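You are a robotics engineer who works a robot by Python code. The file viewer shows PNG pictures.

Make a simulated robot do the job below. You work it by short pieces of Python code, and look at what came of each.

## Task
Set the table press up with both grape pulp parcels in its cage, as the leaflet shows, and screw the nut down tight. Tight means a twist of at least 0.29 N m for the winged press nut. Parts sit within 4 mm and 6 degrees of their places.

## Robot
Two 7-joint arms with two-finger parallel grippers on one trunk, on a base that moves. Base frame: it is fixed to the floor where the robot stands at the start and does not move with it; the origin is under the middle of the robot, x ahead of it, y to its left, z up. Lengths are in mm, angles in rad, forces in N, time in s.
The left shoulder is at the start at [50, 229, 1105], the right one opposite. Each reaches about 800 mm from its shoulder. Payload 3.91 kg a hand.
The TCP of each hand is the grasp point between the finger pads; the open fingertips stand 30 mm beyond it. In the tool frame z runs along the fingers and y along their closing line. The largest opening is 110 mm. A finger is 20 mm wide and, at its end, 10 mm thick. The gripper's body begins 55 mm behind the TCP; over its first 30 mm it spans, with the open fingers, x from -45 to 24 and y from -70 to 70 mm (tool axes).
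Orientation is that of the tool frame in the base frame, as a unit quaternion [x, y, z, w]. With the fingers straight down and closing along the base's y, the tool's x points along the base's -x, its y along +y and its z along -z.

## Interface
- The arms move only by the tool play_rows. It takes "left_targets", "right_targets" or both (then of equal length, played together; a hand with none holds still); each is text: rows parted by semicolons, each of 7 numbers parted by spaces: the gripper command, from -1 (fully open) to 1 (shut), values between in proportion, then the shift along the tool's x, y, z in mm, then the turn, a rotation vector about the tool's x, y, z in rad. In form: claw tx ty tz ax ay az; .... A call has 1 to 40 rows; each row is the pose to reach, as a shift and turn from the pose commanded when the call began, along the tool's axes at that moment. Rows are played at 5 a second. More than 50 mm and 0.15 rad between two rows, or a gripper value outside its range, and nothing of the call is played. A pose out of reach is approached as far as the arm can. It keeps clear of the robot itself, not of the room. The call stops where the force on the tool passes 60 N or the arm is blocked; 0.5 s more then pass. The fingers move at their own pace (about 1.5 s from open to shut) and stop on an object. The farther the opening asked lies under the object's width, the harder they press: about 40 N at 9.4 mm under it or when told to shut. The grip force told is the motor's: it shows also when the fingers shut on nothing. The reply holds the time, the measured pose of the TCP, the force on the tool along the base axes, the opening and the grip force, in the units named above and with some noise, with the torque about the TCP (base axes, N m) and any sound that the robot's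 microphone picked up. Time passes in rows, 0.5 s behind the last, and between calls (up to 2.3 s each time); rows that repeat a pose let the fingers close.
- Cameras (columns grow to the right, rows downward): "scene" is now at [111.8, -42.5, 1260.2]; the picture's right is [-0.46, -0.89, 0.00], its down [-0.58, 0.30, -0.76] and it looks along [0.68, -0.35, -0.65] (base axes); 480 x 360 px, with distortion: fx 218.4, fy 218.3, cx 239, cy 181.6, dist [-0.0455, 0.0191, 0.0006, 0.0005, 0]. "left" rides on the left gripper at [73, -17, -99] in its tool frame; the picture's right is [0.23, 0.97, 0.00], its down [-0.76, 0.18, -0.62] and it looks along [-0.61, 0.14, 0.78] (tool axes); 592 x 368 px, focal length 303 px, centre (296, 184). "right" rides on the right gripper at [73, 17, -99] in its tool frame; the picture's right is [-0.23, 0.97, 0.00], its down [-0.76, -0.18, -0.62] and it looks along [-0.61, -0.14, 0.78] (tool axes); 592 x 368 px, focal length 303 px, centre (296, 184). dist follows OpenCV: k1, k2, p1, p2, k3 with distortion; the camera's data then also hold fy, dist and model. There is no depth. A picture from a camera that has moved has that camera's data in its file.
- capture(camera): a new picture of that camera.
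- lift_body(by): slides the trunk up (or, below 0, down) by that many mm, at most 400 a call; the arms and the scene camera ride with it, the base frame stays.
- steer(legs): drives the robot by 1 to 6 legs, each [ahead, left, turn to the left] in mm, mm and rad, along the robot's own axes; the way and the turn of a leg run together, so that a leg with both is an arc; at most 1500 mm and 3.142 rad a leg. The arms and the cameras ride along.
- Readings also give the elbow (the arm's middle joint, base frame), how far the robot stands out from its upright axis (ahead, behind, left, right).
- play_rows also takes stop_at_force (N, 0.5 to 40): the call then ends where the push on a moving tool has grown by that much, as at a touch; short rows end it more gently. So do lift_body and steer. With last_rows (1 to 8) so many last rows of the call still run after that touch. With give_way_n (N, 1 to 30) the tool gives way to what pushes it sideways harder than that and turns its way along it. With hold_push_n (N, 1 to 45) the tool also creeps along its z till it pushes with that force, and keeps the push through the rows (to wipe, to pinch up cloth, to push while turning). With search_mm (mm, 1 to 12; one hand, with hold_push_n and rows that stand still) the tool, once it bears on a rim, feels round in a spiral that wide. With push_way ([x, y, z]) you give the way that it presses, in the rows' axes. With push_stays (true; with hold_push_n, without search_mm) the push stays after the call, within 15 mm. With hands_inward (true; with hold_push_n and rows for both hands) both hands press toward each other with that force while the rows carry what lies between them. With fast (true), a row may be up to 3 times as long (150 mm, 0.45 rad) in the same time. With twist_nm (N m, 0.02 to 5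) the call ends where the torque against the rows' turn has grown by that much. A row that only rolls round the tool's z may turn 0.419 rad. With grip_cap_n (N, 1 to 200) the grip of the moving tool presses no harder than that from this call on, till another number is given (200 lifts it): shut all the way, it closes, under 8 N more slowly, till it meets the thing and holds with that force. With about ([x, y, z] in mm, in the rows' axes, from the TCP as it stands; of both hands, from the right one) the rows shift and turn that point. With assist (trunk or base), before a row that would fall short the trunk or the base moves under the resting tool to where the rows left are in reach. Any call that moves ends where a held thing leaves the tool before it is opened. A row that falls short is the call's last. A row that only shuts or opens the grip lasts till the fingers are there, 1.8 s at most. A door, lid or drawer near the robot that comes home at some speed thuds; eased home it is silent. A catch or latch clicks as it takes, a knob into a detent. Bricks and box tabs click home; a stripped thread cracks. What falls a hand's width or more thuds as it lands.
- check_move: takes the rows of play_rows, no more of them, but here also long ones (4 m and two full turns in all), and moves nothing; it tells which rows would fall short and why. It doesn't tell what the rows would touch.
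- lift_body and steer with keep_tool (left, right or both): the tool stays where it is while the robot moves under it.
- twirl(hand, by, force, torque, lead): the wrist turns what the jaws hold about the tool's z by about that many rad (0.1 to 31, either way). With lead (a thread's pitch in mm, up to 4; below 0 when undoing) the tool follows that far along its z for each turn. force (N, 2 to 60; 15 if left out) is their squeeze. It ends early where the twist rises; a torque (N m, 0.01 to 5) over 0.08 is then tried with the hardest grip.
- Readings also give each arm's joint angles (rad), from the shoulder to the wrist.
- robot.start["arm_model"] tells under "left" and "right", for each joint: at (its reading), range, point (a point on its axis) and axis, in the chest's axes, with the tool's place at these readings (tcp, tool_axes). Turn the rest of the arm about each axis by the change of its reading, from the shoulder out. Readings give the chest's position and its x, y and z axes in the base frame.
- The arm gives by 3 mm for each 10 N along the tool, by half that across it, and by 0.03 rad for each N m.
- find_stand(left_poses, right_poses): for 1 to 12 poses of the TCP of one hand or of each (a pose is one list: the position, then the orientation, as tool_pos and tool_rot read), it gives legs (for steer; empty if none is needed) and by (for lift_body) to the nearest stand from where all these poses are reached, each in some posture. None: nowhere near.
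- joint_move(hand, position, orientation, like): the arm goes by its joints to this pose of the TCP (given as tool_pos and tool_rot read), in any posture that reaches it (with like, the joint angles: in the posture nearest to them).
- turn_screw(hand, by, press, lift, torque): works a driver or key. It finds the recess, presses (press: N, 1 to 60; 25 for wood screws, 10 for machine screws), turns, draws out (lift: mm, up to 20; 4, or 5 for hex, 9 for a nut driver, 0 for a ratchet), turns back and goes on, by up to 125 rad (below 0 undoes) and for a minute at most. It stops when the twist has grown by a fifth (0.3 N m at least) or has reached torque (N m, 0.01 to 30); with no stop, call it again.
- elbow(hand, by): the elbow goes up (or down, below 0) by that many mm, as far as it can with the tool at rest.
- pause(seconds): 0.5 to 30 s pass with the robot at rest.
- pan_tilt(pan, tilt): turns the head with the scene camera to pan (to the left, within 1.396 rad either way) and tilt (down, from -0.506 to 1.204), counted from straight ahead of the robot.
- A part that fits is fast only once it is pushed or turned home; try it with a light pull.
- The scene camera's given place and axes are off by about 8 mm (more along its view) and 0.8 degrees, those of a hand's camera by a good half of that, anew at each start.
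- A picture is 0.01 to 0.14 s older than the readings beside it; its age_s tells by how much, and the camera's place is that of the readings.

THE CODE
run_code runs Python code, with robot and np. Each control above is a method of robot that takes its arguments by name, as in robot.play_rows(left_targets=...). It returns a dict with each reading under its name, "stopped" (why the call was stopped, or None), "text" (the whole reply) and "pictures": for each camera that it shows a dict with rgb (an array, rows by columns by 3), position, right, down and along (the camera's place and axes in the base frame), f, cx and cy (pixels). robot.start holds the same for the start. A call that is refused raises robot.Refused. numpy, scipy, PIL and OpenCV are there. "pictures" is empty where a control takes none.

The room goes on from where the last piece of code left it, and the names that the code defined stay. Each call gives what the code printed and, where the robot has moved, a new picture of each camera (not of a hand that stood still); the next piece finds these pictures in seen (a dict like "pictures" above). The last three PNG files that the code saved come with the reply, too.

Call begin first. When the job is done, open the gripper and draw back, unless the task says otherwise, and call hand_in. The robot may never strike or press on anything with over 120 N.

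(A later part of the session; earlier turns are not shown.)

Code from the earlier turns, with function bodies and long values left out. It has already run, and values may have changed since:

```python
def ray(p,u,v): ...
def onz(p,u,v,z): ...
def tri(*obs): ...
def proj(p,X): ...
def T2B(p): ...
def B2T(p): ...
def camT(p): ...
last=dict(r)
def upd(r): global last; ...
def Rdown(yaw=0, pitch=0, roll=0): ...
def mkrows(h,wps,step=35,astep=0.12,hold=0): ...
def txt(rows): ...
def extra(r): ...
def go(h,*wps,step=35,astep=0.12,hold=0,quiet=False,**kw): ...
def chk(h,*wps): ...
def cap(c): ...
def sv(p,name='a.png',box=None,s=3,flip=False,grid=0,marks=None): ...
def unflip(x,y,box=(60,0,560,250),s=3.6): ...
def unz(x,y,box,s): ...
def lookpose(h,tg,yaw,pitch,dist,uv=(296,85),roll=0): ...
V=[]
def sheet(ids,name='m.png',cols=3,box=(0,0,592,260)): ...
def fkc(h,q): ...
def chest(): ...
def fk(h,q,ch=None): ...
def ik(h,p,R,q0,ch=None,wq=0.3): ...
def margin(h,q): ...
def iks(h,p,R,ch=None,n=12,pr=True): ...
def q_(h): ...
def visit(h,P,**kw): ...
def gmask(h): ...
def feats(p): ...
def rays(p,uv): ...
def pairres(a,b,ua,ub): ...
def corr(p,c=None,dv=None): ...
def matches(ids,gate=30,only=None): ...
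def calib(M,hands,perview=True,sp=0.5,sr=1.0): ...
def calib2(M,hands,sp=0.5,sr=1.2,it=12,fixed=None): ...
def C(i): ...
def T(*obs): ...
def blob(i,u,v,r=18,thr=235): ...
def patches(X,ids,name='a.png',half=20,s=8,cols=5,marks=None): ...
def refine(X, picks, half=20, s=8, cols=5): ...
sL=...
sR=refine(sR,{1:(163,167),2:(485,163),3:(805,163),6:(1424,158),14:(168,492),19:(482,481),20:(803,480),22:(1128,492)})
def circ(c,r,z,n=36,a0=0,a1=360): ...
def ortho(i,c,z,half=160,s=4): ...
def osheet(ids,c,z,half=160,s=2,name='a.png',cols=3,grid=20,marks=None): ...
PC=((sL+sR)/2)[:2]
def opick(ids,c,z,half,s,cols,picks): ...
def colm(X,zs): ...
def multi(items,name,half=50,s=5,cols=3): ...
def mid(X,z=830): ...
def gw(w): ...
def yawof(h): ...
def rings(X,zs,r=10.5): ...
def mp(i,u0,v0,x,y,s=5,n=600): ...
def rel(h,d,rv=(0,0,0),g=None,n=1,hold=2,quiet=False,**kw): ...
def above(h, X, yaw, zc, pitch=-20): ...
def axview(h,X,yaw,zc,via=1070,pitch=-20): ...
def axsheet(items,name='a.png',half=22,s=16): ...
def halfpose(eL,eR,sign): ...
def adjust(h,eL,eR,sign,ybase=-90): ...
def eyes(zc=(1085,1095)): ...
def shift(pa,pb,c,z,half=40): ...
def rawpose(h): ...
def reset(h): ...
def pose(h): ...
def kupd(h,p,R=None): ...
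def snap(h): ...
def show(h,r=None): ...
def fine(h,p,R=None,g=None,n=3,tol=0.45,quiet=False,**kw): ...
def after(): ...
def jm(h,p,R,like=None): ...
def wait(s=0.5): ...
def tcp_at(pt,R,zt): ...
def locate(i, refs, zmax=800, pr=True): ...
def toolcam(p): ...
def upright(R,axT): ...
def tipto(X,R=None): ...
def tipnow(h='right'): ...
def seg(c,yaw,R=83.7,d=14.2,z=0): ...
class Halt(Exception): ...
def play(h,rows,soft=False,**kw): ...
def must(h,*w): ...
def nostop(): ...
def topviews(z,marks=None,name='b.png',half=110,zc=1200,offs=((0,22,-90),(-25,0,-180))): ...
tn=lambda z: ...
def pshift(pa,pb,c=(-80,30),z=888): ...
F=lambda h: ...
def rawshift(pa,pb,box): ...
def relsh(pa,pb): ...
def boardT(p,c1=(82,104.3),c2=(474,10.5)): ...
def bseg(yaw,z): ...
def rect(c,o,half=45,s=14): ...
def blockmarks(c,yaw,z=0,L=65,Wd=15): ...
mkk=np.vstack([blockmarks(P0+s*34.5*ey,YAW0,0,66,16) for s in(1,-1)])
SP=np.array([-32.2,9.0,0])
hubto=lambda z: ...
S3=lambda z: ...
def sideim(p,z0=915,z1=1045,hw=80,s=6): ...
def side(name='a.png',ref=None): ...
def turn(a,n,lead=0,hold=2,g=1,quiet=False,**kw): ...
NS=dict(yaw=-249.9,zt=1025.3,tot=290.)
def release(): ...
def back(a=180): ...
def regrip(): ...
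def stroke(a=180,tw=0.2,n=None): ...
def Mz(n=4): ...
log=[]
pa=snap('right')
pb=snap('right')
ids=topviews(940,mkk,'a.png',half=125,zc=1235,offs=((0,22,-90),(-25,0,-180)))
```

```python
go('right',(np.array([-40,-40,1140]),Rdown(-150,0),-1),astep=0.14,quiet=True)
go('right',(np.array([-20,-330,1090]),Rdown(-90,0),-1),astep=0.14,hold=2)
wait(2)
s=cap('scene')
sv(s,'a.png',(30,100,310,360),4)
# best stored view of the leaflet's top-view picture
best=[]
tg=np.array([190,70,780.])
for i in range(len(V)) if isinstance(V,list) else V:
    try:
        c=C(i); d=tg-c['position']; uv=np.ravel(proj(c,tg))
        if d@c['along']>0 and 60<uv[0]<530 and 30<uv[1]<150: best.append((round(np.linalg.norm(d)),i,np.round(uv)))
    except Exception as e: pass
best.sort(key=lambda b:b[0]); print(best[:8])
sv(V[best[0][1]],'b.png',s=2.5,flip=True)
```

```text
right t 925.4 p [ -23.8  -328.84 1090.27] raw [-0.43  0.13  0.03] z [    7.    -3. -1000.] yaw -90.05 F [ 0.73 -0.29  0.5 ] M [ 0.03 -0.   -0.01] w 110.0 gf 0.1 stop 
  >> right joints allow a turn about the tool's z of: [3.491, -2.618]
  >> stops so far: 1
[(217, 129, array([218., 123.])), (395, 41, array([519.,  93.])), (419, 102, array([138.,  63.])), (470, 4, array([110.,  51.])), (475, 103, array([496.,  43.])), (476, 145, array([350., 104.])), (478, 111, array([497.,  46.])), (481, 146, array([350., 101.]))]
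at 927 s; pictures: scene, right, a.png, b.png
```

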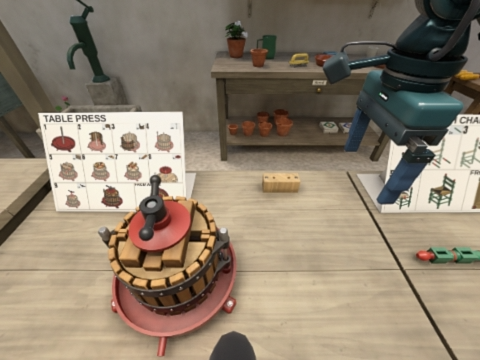

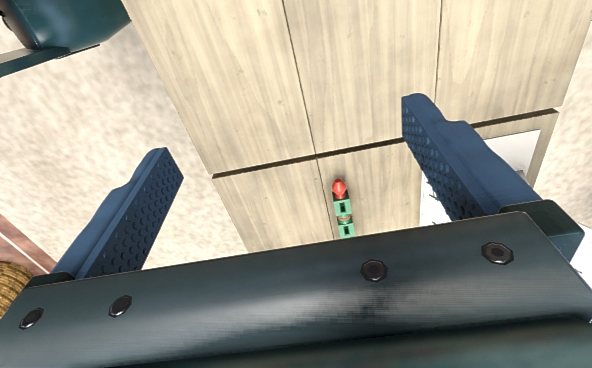

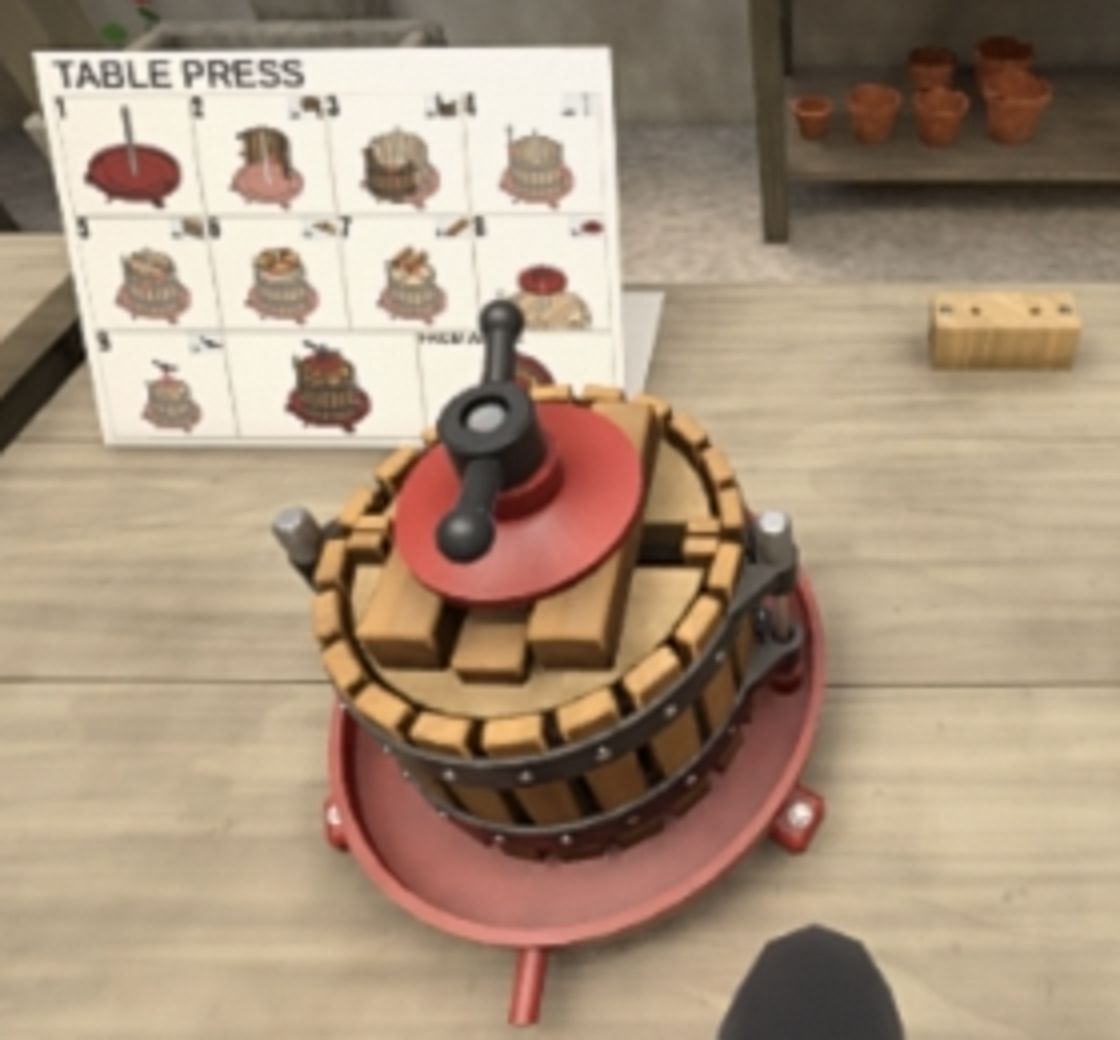

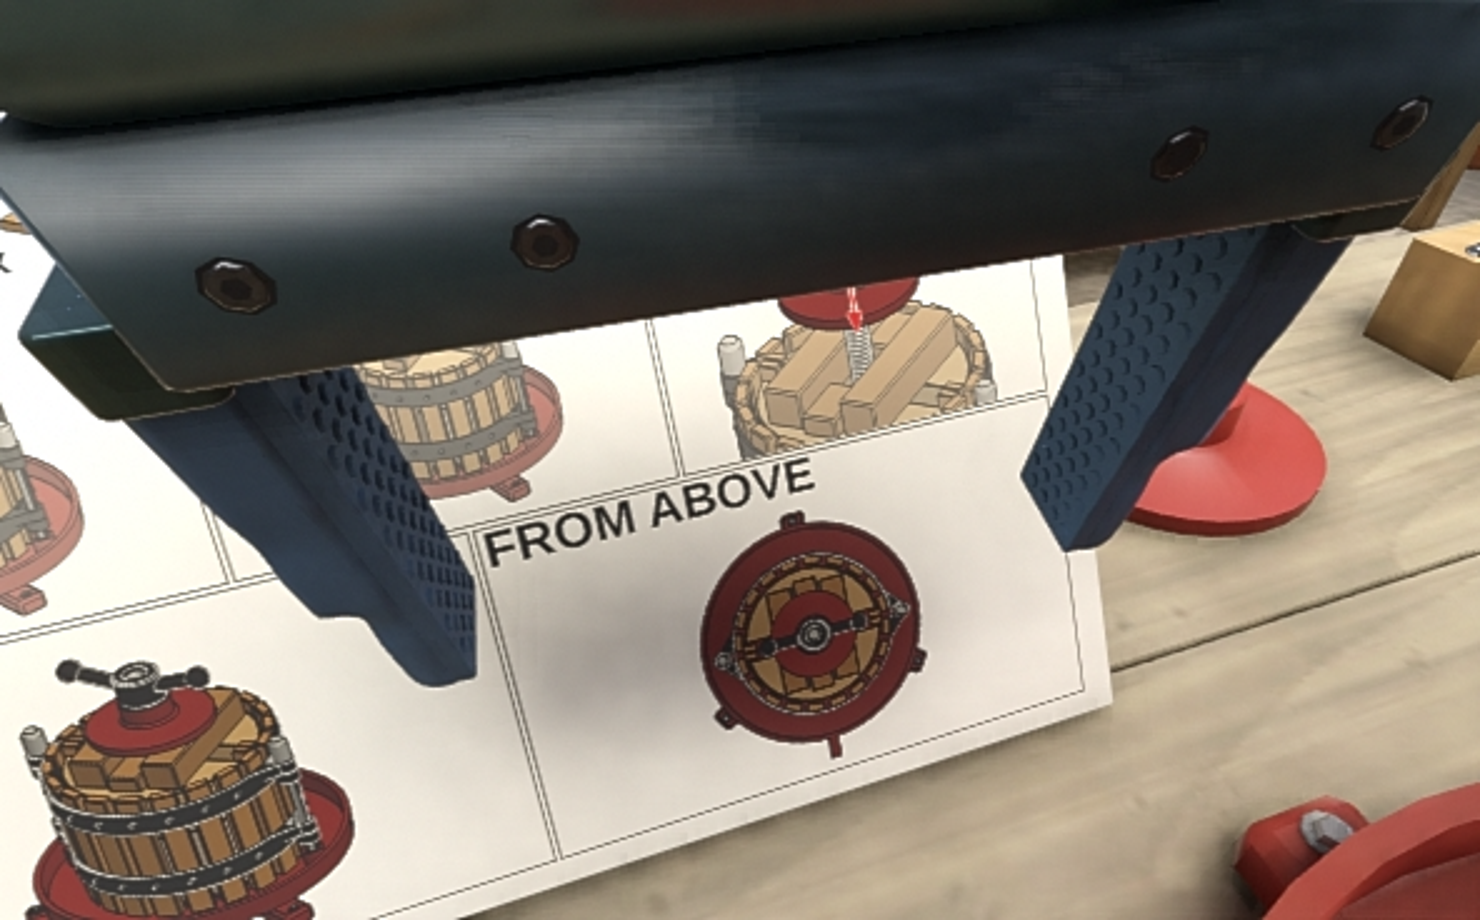

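Request:
hand_in()

```text
Handed in.
```

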